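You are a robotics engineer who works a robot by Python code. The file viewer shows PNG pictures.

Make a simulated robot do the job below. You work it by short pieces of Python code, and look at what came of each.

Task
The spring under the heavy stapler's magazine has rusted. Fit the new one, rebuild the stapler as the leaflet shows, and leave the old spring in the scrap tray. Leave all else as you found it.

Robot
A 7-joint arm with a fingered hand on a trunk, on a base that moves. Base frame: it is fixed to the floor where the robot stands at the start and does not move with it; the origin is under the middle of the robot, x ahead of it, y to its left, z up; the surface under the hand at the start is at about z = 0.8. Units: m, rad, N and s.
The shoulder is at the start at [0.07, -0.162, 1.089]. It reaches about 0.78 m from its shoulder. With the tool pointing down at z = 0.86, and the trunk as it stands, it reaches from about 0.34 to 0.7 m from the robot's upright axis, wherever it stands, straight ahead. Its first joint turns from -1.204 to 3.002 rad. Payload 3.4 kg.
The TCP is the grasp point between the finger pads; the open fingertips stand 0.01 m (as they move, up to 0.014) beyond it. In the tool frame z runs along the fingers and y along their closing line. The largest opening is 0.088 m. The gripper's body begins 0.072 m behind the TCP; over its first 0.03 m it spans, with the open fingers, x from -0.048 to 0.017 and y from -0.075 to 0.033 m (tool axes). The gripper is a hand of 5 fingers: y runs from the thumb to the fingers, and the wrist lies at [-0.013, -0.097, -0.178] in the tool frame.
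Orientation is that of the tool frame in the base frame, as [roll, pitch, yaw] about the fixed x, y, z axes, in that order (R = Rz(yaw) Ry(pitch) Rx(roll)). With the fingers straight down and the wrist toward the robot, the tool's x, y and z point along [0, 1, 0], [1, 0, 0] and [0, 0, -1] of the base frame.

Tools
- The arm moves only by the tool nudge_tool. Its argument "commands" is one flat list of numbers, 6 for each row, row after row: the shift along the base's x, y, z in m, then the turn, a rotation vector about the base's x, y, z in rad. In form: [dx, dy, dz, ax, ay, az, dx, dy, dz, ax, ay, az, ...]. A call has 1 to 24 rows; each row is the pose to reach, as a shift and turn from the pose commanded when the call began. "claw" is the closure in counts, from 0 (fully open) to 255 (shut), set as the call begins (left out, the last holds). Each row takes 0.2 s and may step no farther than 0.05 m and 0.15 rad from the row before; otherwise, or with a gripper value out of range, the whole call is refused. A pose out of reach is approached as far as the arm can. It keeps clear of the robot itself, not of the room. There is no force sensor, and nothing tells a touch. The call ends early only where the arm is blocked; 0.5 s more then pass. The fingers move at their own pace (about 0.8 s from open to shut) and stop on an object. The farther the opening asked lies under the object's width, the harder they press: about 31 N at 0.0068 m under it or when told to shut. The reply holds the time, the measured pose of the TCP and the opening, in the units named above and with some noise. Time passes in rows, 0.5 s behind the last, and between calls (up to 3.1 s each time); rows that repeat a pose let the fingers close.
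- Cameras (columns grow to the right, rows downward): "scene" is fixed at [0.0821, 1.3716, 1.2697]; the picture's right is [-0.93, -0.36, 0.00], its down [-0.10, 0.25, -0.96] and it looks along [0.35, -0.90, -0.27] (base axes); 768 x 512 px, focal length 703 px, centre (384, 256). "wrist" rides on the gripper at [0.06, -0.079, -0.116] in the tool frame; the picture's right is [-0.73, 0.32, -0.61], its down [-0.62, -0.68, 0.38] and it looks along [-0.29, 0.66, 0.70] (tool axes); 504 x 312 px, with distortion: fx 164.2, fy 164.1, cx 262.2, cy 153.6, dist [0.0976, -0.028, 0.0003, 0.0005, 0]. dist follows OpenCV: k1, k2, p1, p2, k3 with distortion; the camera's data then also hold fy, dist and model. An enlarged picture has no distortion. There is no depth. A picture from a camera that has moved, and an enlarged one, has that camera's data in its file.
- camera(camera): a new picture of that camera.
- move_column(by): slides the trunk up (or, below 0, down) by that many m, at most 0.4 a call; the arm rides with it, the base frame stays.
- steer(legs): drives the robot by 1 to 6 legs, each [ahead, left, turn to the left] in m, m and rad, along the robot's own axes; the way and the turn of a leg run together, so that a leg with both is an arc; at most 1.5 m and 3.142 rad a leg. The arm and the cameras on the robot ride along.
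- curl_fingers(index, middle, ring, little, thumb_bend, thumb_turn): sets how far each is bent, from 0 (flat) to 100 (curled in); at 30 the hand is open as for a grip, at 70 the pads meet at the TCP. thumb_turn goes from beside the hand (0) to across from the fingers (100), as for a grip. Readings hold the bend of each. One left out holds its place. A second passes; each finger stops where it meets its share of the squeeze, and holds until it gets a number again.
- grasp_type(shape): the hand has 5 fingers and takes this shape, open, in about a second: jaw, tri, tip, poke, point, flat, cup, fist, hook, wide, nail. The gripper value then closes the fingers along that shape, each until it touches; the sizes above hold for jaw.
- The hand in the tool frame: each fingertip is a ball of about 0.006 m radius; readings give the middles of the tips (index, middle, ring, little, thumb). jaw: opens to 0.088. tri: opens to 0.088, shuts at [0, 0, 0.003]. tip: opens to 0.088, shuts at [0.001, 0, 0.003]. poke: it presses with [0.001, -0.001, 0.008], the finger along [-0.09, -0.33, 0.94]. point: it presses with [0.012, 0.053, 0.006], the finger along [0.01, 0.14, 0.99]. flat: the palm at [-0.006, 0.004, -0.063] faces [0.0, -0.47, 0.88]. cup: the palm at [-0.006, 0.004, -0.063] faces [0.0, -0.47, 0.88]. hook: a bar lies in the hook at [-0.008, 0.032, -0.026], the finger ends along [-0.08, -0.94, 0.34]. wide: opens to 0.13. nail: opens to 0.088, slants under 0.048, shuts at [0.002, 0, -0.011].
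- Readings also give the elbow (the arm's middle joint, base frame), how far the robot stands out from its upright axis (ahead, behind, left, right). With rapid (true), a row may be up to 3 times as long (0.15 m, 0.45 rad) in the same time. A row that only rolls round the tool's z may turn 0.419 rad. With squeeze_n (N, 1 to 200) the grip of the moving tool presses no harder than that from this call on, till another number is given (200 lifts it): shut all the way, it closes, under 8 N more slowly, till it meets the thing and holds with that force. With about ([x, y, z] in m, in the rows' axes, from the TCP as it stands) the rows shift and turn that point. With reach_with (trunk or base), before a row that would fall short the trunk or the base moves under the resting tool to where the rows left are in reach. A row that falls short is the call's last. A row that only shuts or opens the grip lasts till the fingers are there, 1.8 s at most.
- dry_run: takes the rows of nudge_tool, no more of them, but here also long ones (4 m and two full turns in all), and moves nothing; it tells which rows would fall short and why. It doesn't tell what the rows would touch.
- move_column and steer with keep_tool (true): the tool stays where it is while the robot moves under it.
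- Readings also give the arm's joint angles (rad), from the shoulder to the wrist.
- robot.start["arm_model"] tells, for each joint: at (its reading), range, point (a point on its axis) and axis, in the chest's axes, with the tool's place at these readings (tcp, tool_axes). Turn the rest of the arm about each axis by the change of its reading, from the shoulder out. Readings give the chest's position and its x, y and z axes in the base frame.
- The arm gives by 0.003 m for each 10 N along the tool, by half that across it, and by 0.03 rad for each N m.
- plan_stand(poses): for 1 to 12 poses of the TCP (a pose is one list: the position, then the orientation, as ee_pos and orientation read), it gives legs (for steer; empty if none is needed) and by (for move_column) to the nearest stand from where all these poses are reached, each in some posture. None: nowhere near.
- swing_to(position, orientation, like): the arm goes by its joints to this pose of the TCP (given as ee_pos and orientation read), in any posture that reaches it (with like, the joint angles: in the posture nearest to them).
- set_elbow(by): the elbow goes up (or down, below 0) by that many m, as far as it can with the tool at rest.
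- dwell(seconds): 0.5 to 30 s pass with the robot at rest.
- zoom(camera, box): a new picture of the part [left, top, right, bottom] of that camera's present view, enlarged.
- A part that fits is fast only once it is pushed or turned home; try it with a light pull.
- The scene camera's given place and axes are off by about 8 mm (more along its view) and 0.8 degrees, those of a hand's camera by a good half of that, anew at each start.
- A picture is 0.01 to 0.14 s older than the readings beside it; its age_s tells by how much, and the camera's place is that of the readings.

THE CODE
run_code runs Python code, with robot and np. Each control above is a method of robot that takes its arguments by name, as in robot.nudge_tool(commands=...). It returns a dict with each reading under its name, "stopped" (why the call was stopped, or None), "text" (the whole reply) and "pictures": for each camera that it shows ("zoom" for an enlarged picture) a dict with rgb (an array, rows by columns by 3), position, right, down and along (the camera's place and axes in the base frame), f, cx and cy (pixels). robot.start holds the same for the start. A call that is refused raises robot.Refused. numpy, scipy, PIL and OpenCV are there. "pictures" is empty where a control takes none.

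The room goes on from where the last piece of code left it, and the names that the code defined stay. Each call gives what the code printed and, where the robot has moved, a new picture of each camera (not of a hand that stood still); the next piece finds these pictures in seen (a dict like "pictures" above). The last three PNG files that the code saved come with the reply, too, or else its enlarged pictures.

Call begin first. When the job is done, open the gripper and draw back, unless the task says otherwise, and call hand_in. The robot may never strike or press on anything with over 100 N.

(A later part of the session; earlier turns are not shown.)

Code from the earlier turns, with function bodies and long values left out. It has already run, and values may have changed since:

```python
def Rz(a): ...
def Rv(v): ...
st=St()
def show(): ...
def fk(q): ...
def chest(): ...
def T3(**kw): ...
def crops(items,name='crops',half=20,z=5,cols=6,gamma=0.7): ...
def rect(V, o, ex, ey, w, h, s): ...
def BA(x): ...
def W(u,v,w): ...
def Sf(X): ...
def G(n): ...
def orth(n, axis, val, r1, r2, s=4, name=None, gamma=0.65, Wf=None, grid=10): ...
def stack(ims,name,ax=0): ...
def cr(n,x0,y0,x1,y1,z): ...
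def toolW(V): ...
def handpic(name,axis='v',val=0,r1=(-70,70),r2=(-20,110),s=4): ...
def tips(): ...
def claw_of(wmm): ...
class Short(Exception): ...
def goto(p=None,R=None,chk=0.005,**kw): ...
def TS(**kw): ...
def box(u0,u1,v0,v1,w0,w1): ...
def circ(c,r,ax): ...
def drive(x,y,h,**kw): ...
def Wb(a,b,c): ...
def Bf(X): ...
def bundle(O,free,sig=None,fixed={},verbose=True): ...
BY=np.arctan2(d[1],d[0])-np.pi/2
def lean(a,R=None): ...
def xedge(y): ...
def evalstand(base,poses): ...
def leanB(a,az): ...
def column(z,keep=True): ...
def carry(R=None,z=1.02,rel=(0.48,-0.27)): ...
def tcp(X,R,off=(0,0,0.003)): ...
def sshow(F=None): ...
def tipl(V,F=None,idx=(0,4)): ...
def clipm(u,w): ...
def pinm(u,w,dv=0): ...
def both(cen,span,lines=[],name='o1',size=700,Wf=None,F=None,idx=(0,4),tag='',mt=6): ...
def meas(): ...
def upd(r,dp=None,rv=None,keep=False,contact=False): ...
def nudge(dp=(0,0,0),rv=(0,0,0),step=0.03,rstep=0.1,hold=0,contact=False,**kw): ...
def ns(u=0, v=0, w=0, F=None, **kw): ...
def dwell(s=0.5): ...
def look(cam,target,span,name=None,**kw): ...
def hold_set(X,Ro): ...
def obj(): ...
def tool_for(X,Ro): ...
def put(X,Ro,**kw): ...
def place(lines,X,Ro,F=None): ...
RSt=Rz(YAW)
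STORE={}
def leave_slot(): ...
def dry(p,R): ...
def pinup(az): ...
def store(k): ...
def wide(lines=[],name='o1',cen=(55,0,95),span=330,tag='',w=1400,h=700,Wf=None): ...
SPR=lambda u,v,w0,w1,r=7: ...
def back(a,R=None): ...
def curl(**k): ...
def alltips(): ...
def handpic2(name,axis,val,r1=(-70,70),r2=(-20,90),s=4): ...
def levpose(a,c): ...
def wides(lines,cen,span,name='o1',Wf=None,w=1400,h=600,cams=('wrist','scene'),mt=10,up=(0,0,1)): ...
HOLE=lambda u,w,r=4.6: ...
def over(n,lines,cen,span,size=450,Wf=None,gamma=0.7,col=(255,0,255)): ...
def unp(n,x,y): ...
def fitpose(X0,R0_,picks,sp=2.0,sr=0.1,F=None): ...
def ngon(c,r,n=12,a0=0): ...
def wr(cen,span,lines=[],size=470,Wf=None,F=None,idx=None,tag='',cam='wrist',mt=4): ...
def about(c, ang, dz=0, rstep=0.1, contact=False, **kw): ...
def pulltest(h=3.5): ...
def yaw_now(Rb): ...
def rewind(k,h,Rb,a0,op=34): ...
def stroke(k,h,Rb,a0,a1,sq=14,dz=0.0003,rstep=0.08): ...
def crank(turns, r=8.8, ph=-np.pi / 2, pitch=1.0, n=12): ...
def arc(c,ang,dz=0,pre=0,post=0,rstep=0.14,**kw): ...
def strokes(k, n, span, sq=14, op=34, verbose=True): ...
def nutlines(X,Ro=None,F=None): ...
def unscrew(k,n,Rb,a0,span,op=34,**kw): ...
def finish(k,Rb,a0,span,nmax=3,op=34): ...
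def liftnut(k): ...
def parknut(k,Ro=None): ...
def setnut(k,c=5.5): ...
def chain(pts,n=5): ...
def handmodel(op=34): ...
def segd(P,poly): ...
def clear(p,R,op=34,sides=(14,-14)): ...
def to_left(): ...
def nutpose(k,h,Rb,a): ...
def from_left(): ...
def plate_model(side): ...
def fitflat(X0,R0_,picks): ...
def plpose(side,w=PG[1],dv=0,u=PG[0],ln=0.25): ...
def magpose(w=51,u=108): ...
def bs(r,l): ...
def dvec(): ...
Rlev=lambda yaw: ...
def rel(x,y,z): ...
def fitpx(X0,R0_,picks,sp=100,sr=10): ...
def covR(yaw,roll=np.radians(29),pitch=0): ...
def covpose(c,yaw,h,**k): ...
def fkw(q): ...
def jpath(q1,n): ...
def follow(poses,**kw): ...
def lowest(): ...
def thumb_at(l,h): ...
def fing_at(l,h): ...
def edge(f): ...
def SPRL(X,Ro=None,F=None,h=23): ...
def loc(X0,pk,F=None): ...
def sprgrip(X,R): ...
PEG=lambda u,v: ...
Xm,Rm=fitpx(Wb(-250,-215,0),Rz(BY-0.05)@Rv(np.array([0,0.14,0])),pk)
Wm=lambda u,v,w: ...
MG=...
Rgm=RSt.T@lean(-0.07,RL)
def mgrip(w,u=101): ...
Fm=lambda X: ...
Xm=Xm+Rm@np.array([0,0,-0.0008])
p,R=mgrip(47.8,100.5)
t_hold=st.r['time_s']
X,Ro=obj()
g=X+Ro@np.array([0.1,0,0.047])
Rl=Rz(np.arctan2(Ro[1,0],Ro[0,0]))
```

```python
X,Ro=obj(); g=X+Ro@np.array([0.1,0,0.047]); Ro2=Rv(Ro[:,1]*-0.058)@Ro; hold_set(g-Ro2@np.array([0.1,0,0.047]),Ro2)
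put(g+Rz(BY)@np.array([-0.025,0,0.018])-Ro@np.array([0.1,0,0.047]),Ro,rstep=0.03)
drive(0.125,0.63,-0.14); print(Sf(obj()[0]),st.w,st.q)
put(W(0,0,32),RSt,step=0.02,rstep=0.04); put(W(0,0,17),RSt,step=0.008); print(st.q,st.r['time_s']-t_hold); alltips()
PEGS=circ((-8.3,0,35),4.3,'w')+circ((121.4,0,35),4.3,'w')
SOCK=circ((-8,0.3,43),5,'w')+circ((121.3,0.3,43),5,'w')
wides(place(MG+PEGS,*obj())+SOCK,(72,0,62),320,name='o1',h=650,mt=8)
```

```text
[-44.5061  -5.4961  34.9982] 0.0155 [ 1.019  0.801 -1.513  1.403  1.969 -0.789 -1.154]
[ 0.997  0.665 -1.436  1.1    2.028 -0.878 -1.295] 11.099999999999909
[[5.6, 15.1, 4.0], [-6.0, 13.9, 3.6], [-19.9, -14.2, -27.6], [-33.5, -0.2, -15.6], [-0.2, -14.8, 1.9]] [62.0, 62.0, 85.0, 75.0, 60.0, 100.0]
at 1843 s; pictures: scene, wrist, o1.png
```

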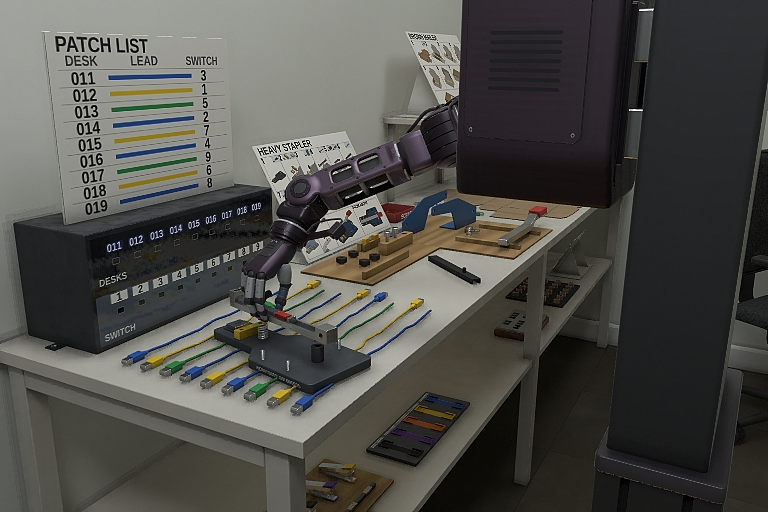

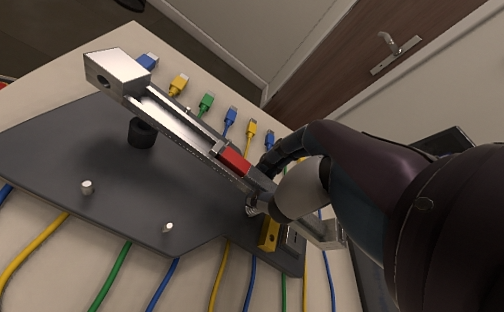

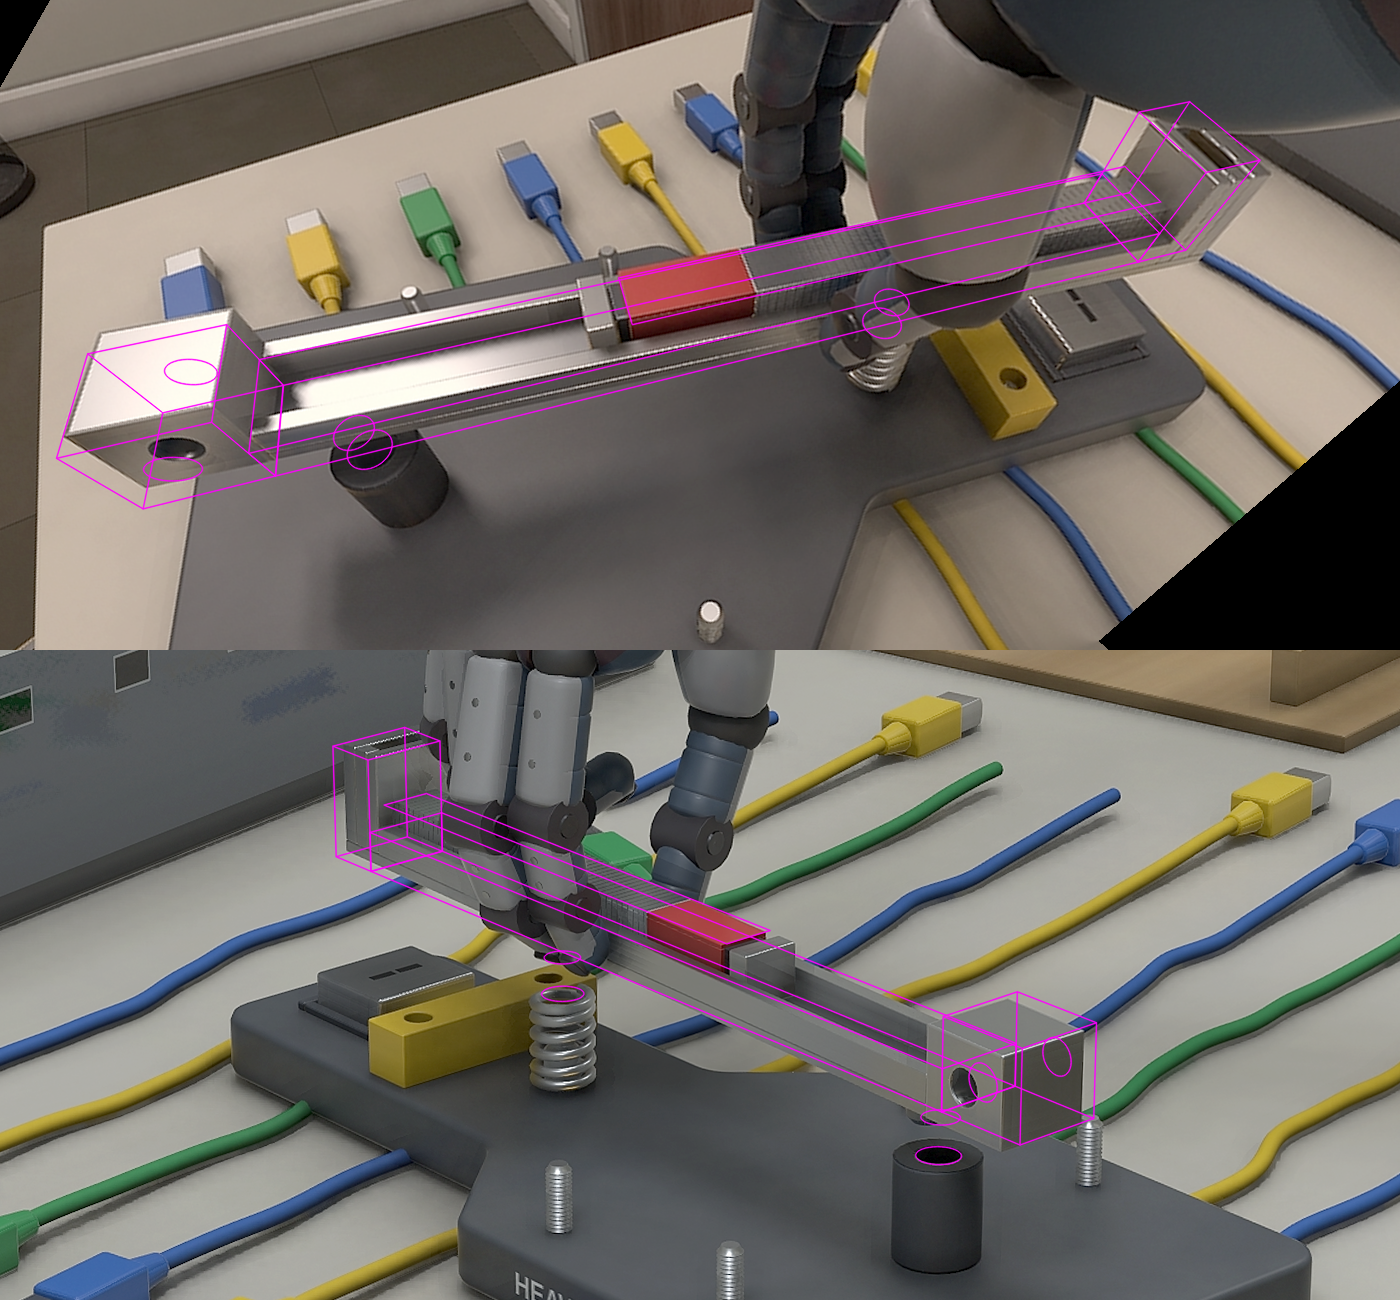

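```python
pk=[((-44,-11,65),'wristW',(66,436)),((-44,11,65),'wristW',(99,333)),((-20,11,65),'wristW',(230,309)),((-20,-11,65),'wristW',(219,403)),((-44,-11,43),'wristW',(147,486)),((-32.5,-11,53.7),'wristW',(176,448)),((181,-11,71.5),'wristW',(1219,187)),((195,-11,71.5),'wristW',(1269,174)),((195,-11,43),'wristW',(1200,262)),((181,11,71.5),'wristW',(1152,122)),
((-44,11,65),'sceneW',(1001,405)),((-44,-11,65),'sceneW',(1083,382)),((-44,11,43),'sceneW',(1003,501)),((-20,11,65),'sceneW',(926,372)),((-32.5,11,53.7),'sceneW',(963,435)),((195,11,71.5),'sceneW',(345,99)),((195,11,43),'sceneW',(348,205)),((181,11,71.5),'sceneW',(378,109))]
X,Ro=fitpose(*obj(),pk,sp=10,sr=0.3); hold_set(X,Ro)
print('ball mid in magazine',((Ro.T@(st.p+st.R@np.array([0,0,0.0028])-X))*1000).round(1))
put(W(0,0,15),RSt,rstep=0.02); put(W(0,0,11),RSt,step=0.002)
ims=[]
for cen in ((-8,0,48),(121,0,48)):
    ims.append(np.hstack([wr(cen,55,place(MG+PEGS,*obj())+SOCK,size=560,mt=6,cam=c,tag='_m%d'%len(ims)) for c in ('wrist','scene')]))
stack(ims,'o1')
```

```text
shift [ 0.34  2.61 -0.36] rot deg [-0.43  0.08 -2.18] res mm [-0.3  -0.54  0.19  0.16  1.09  0.05 -0.84  0.17  0.24  0.29  0.42  0.26 -0.71 -0.49  0.96  0.09 -1.28  0.63 -0.43  0.32  0.29 -0.24 -0.68 -0.72
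 -0.44 -0.09  0.14 -0.2   0.46  0.54 -0.07 -1.2   0.17 -0.21  0.   -0.17]
ball mid in magazine [100.1   1.2  48. ]
at 1845 s; pictures: scene, wrist, o1.png
```

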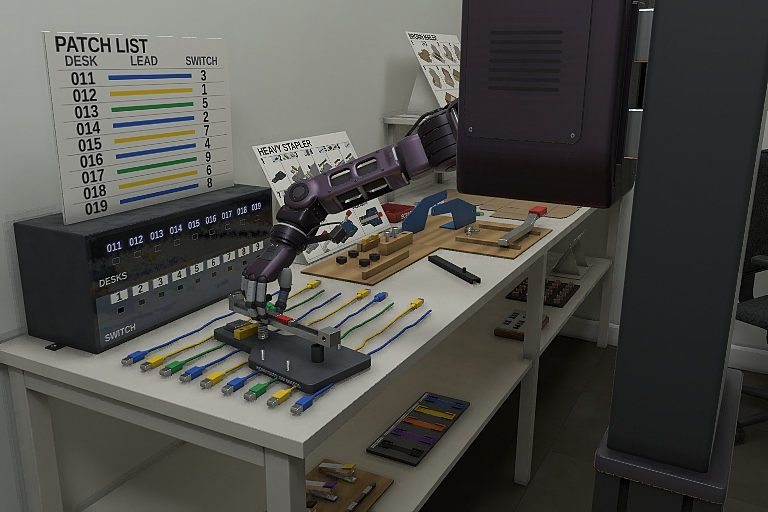

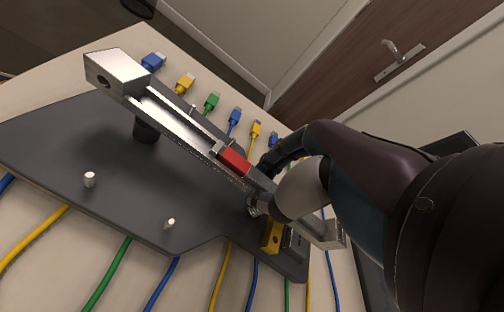

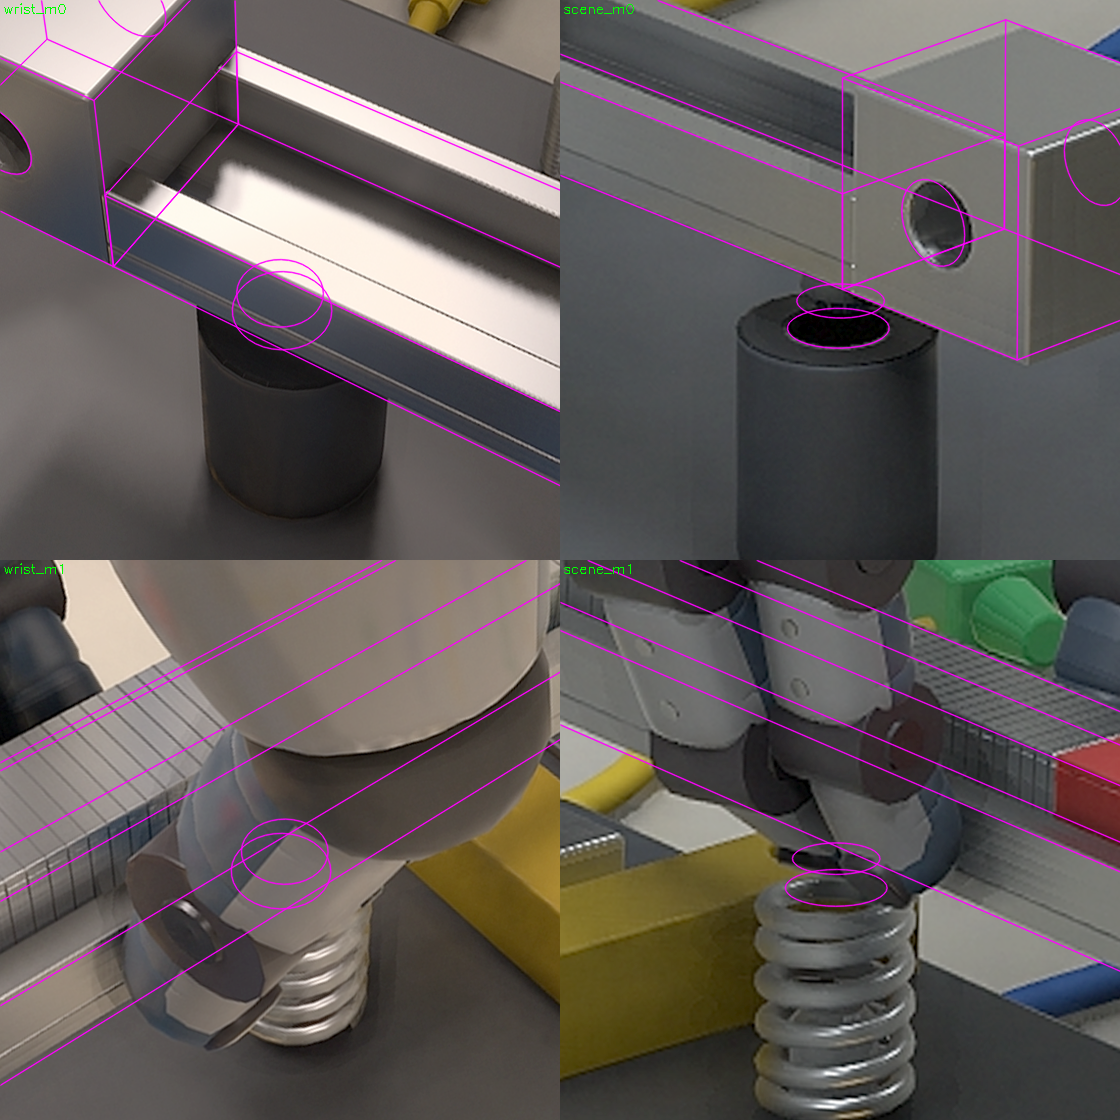

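```python
ns(0.9,0.2,-1,contact=True)
for i in range(5):
    ns(0,0,-2,contact=True); print(round(Sf(obj()[0])[2],1),np.round(st.dev@RSt*1000,1),st.w)
    if st.dev[2]>0.0016: break
wides(MG,(72,0,55),320,name='o1',h=650,mt=8)
```

```text
7.9 [ 0.8 -0.1  0.9] 0.0155
5.9 [ 1.3 -0.2  0. ] 0.0155
3.9 [ 0.1 -0.3  0.3] 0.0155
1.9 [0.2 1.5 0.4] 0.0155
-0.1 [0.4 0.  0.5] 0.0155
at 1849 s; pictures: scene, wrist, o1.png
```

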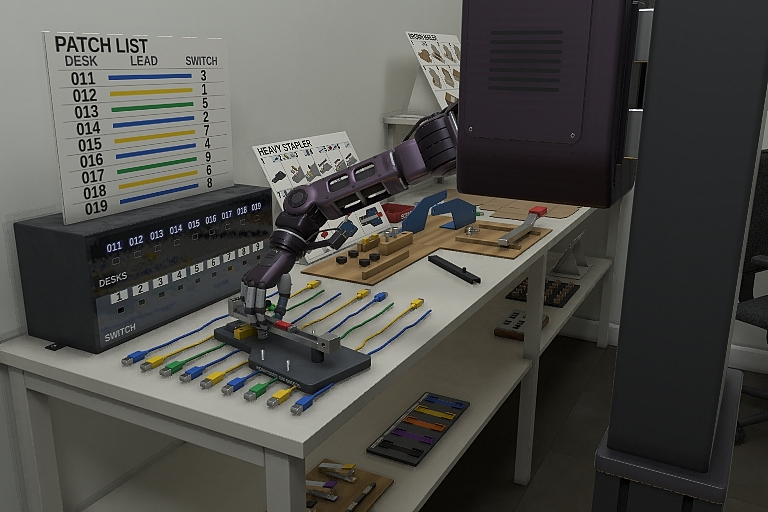

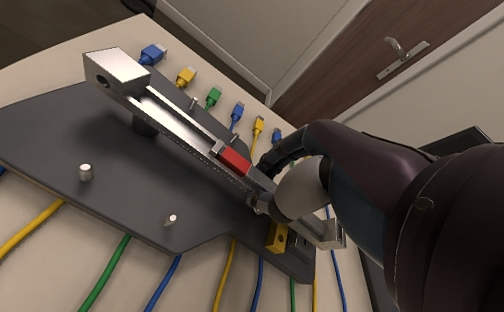

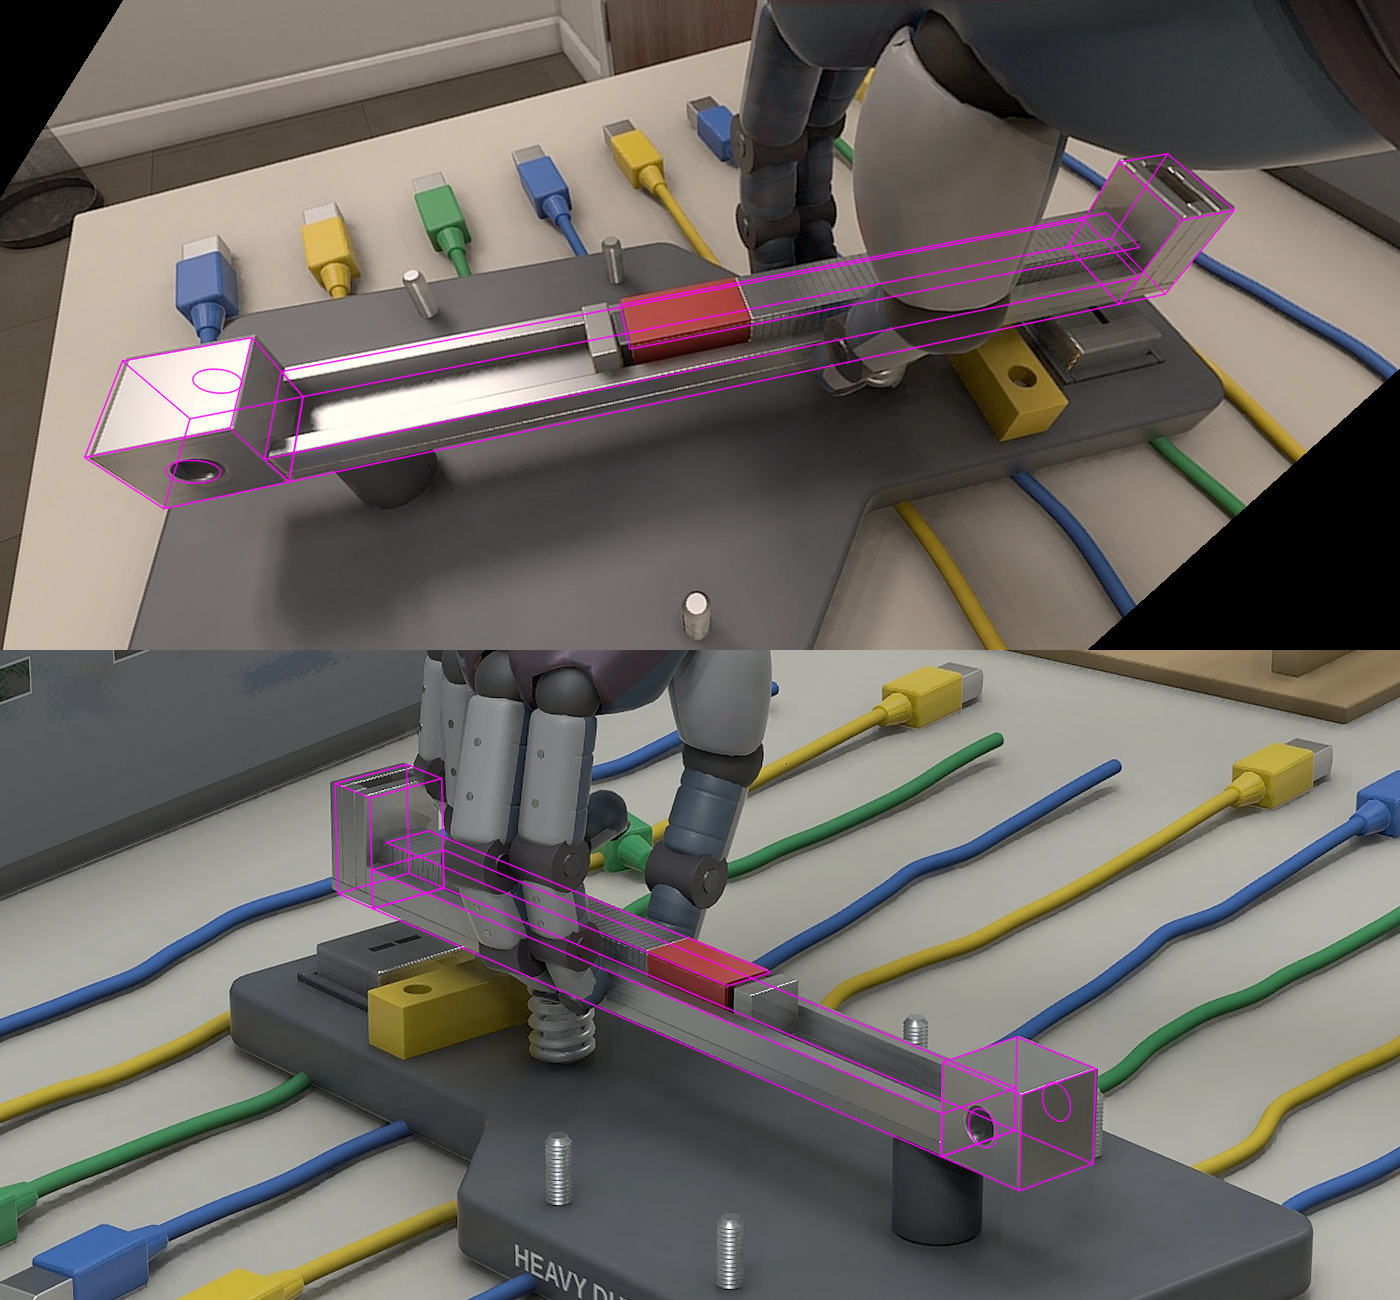

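```python
curl(ring=92,little=90)
ns(0,0,-1.8,contact=True); print(np.round(st.dev@RSt*1000,1)); ns(0,0,1.0,contact=True)
nudge(claw=claw_of(34),hold=3); ns(0,0,45,step=0.008)
wides(MG,(72,0,55),320,name='o1',h=600,mt=8); print(st.q)
```

```text
[ 1.  -0.3  1.3]
[ 1.044  0.7   -1.438  1.161  2.04  -0.922 -1.281]
at 1854 s; pictures: scene, wrist, o1.png
```

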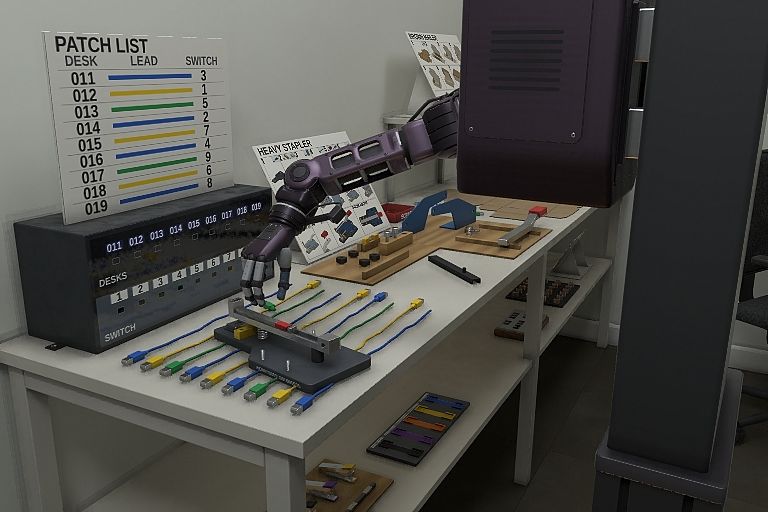

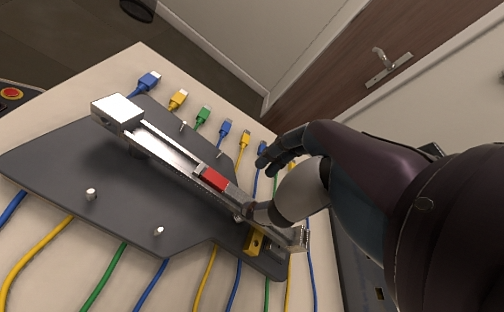

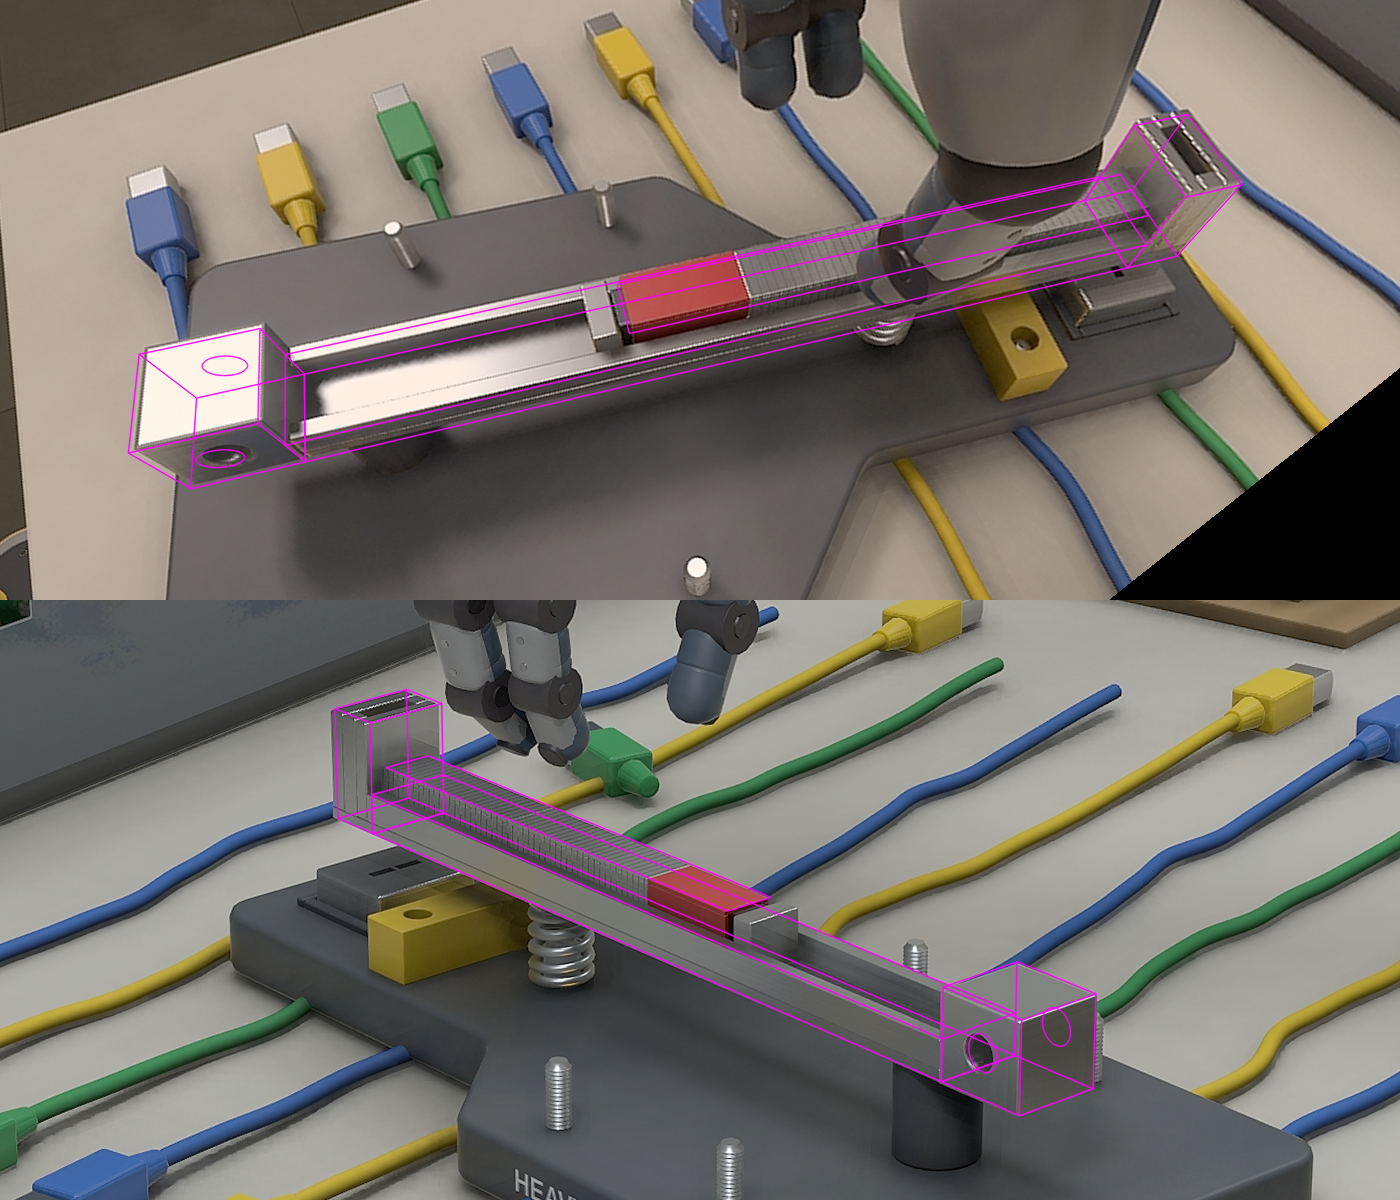

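```python
COV=box(-18,180,-11,11,53,65)+circ((33,0,76),4.2,'w')+circ((33,0,65),4.2,'w')
Xc,Rcv=STORE['cover']['rest']; Wc=lambda u,v,w: Xc+Rcv@np.array([u,v,w])/1000; Fc=lambda X: Rcv.T@(np.array(X)-Xc)*1000
def cgrip(w,u=80): R=Rcv@Rgm; return tcp(Wc(u,0,w),R,(0,-0.0003,0.0025)),R
ns(0,0,60,step=0.03); drive(0.06,0.35,-0.3); drive(0.03,0.16,-0.55); column(1.26)
p,R=cgrip(170); goto(p,R); p,R=cgrip(80); goto(p,R,step=0.02); show()
wides(place(COV,Xc,Rcv,Bf),tuple(Bf(Wc(70,0,65))),300,name='o1',Wf=Wb,h=600)
```

```text
t 1863.3 p [ 0.4592 -0.1283  0.8294] rpy [3.075, 0.0, 2.362] w 0.0338 q [ 1.018  0.471 -1.536  1.18   1.791 -0.656 -0.956] base [0.0329, 0.1608, -0.547] chest z 1.2587
at 1863 s; pictures: scene, wrist, o1.png
```

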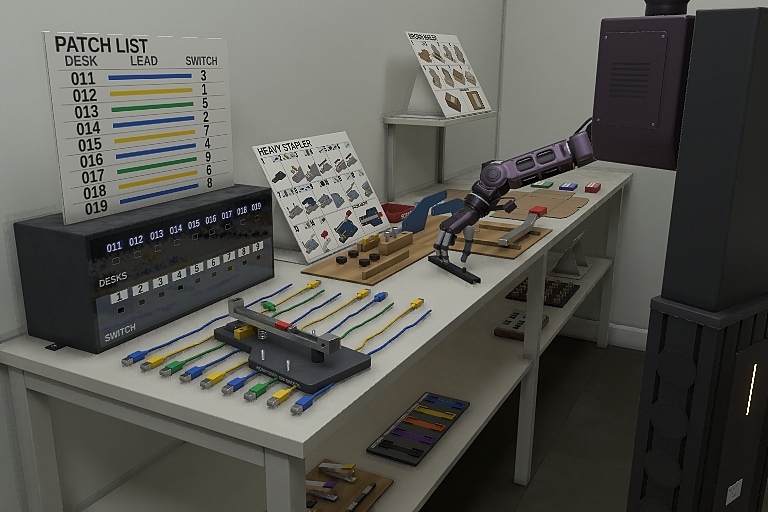

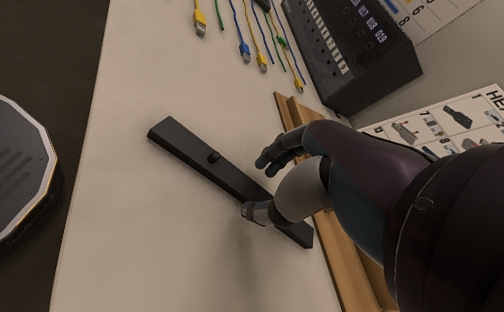

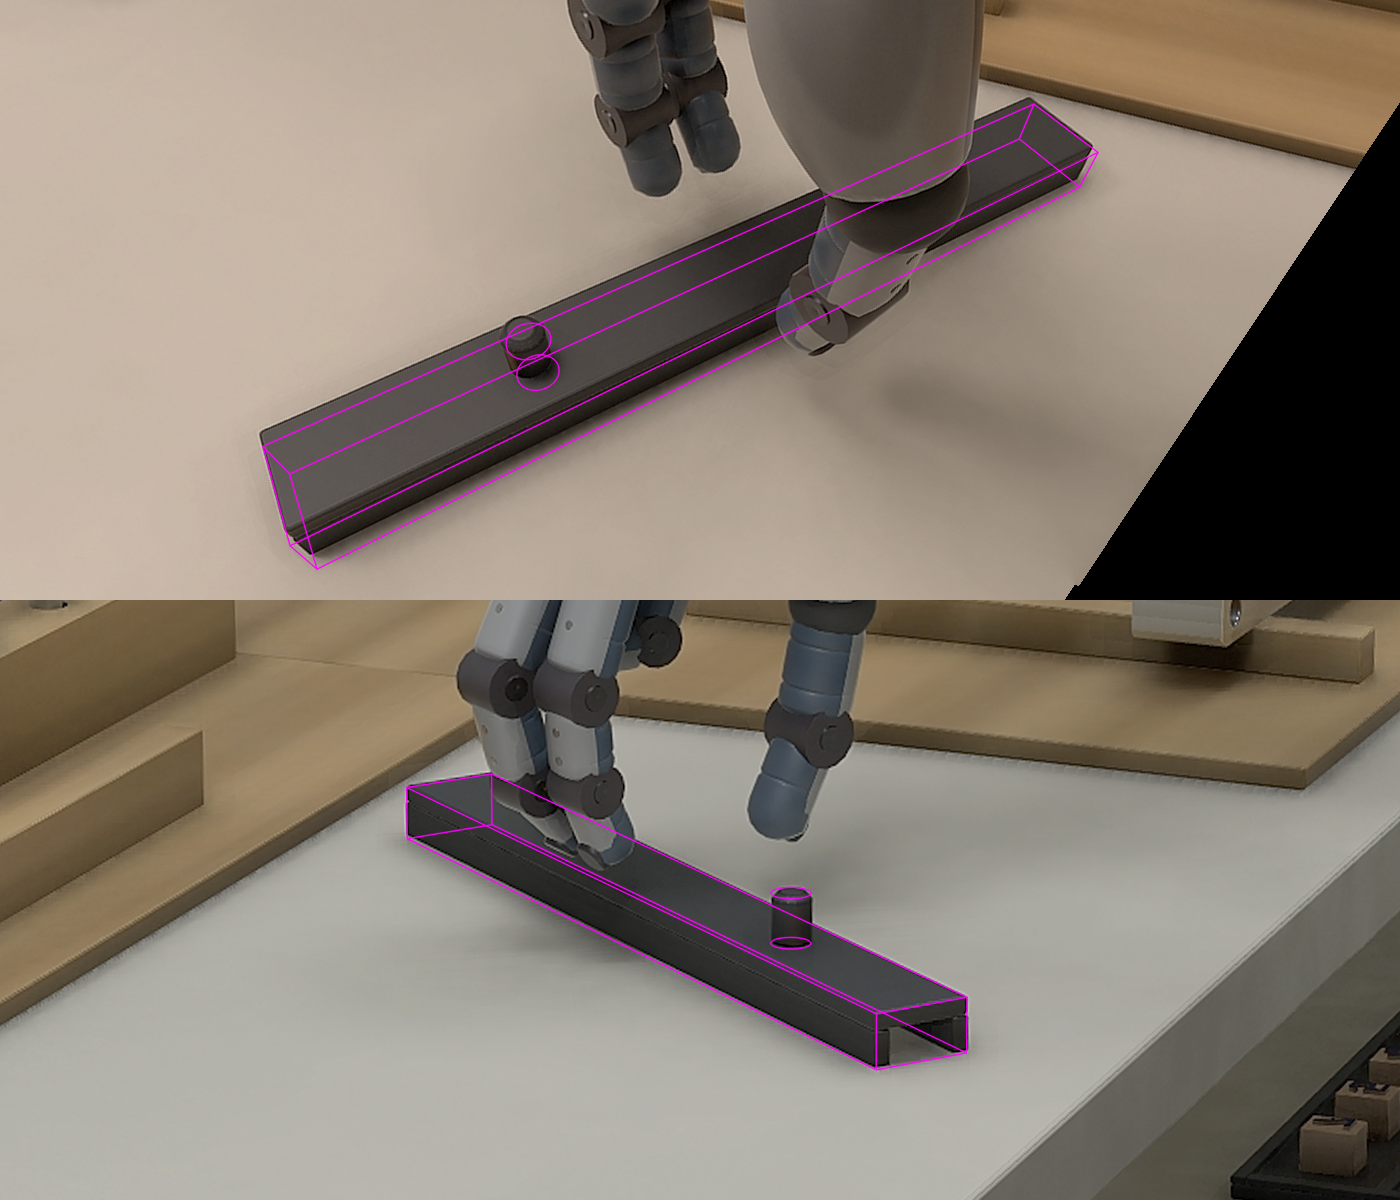

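```python
sshow(Fc)
both((80,0,60),260,COV,Wf=Wc,F=Fc)
a=wr((80,0,60),80,COV,size=700,Wf=Wc,F=Fc,idx=(0,1,4),mt=6); b=wr((80,0,60),80,COV,size=700,Wf=Wc,F=Fc,idx=(0,1,4),cam='scene',mt=6); stack([a,b],'o2',1)
```

```text
tcp [80.5  0.7 82.4] idx [72.7 23.6 80.4] mid [87.6 25.  79.6] th [ 80.4 -22.9  77.7] w 33.8 q [ 1.02  0.47 -1.54  1.18  1.79 -0.66 -0.96]
at 1863 s; pictures: o1.png, o2.png
```

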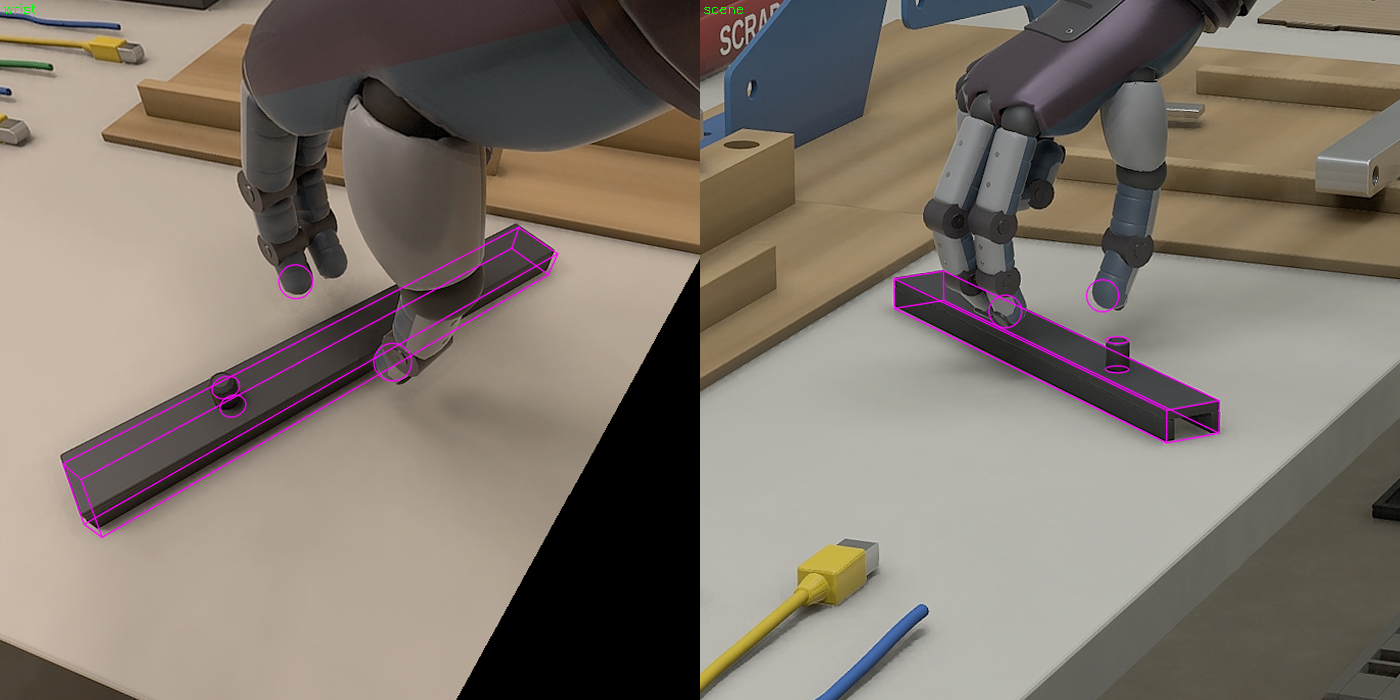

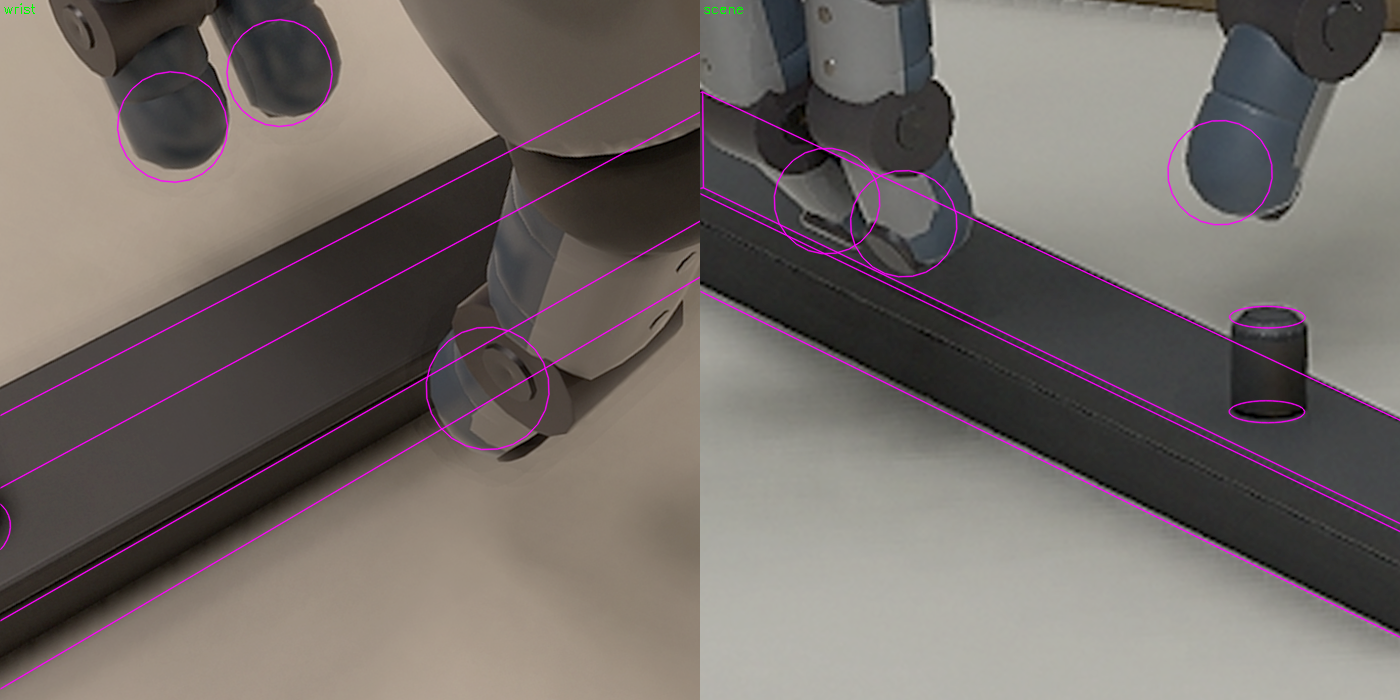

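```python
Xc=Xc+Rcv@np.array([0,0.002,0])
goto(*cgrip(68),step=0.006); goto(*cgrip(61),step=0.003,hold=1); sshow(Fc); print(st.dev@Rcv*1000)
a=wr((80,0,60),80,COV,size=700,Wf=Wc,F=Fc,idx=(0,1,4),mt=6); b=wr((80,0,60),80,COV,size=700,Wf=Wc,F=Fc,idx=(0,1,4),cam='scene',mt=6); stack([a,b],'o2',1)
```

```text
tcp [79.8 -0.  63.9] idx [72.1 22.9 62. ] mid [87.  24.2 61.2] th [ 79.7 -23.6  59.1] w 34.0 q [ 0.98  0.44 -1.53  1.11  1.83 -0.64 -1.03]
[-0.5956 -0.461   1.1938]
at 1865 s; pictures: scene, wrist, o2.png
```

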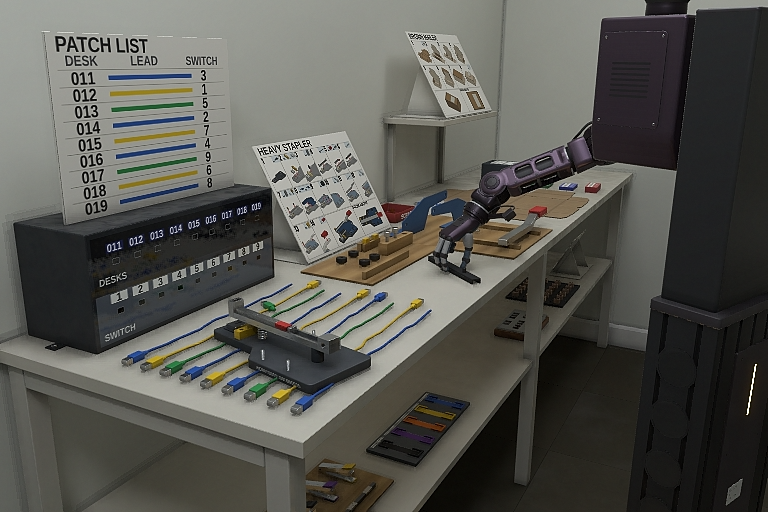

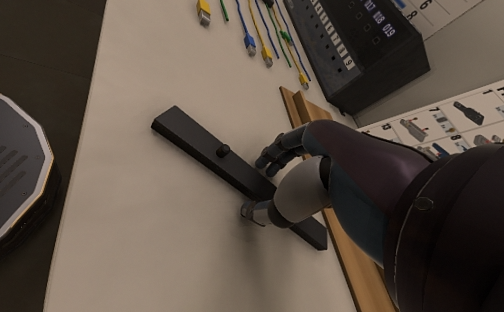

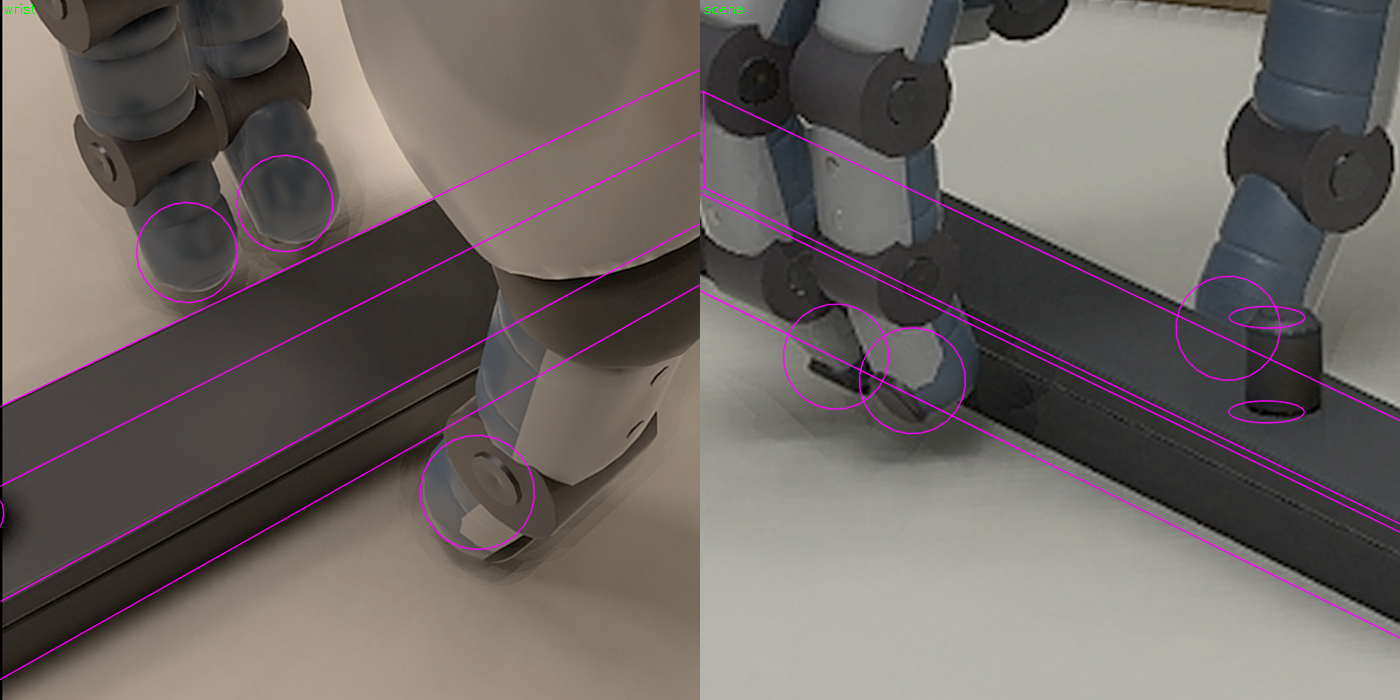

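```python
Rg1=Rv(np.array([-1,0,0])*np.radians(1.0))@np.diag([-1.,1,-1])
print(Rg1, Rgm)
if Rg1[1,2]<0: Rg1=Rv(np.array([1,0,0])*np.radians(1.0))@np.diag([-1.,1,-1])
R=Rcv@Rg1
goto(tcp(Wc(80,0,60),R,(0,-0.0003,0.0025)),R,step=0.002,rstep=0.02,hold=1); sshow(Fc); print(st.dev@Rcv*1000)
nudge(claw=claw_of(26),hold=2); sshow(Fc); print(st.dev@Rcv*1000)
nudge(claw=255,squeeze_n=16,hold=4); sshow(Fc); print(st.dev@Rcv*1000); alltips()
both((80,0,60),260,COV,Wf=Wc,F=Fc)
a=wr((80,0,60),80,COV,size=700,Wf=Wc,F=Fc,idx=(0,1,4),mt=6); b=wr((80,0,60),80,COV,size=700,Wf=Wc,F=Fc,idx=(0,1,4),cam='scene',mt=6); stack([a,b],'o2',1)
```

```text
[[-1.      0.      0.    ]
 [ 0.      0.9998 -0.0175]
 [ 0.     -0.0175 -0.9998]] [[-1.      0.     -0.    ]
 [ 0.      0.9976  0.0699]
 [ 0.      0.0699 -0.9976]]
tcp [80.   0.3 62.8] idx [72.3 23.  59.6] mid [87.3 23.5 58.9] th [ 80.2 -22.4  59.6] w 33.4 q [ 1.02  0.42 -1.58  1.1   1.78 -0.65 -0.95]
[ 0.0253 -0.0216  0.8572]
tcp [80.   0.3 62.8] idx [71.5 19.1 59.2] mid [88.  19.9 58.8] th [ 80.4 -19.7  59.3] w 25.3 q [ 1.02  0.42 -1.58  1.1   1.78 -0.65 -0.95]
[-0.71    0.9361  0.8469]
tcp [80.   0.3 62.8] idx [73.4 13.1 59. ] mid [88.3 13.  58.4] th [ 80.4 -16.2  59.8] w 13.9 q [ 1.02  0.42 -1.58  1.1   1.78 -0.65 -0.95]
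[ 0.1148 -0.4073  1.7744]
[[6.6, 12.8, 4.0], [-8.3, 12.7, 4.6], [-20.8, -6.2, -52.9], [-30.8, -6.2, -58.3], [-0.4, -16.5, 2.7]] [63.0, 64.0, 100.0, 100.0, 60.0, 100.0]
at 1870 s; pictures: scene, wrist, o1.png, o2.png
```

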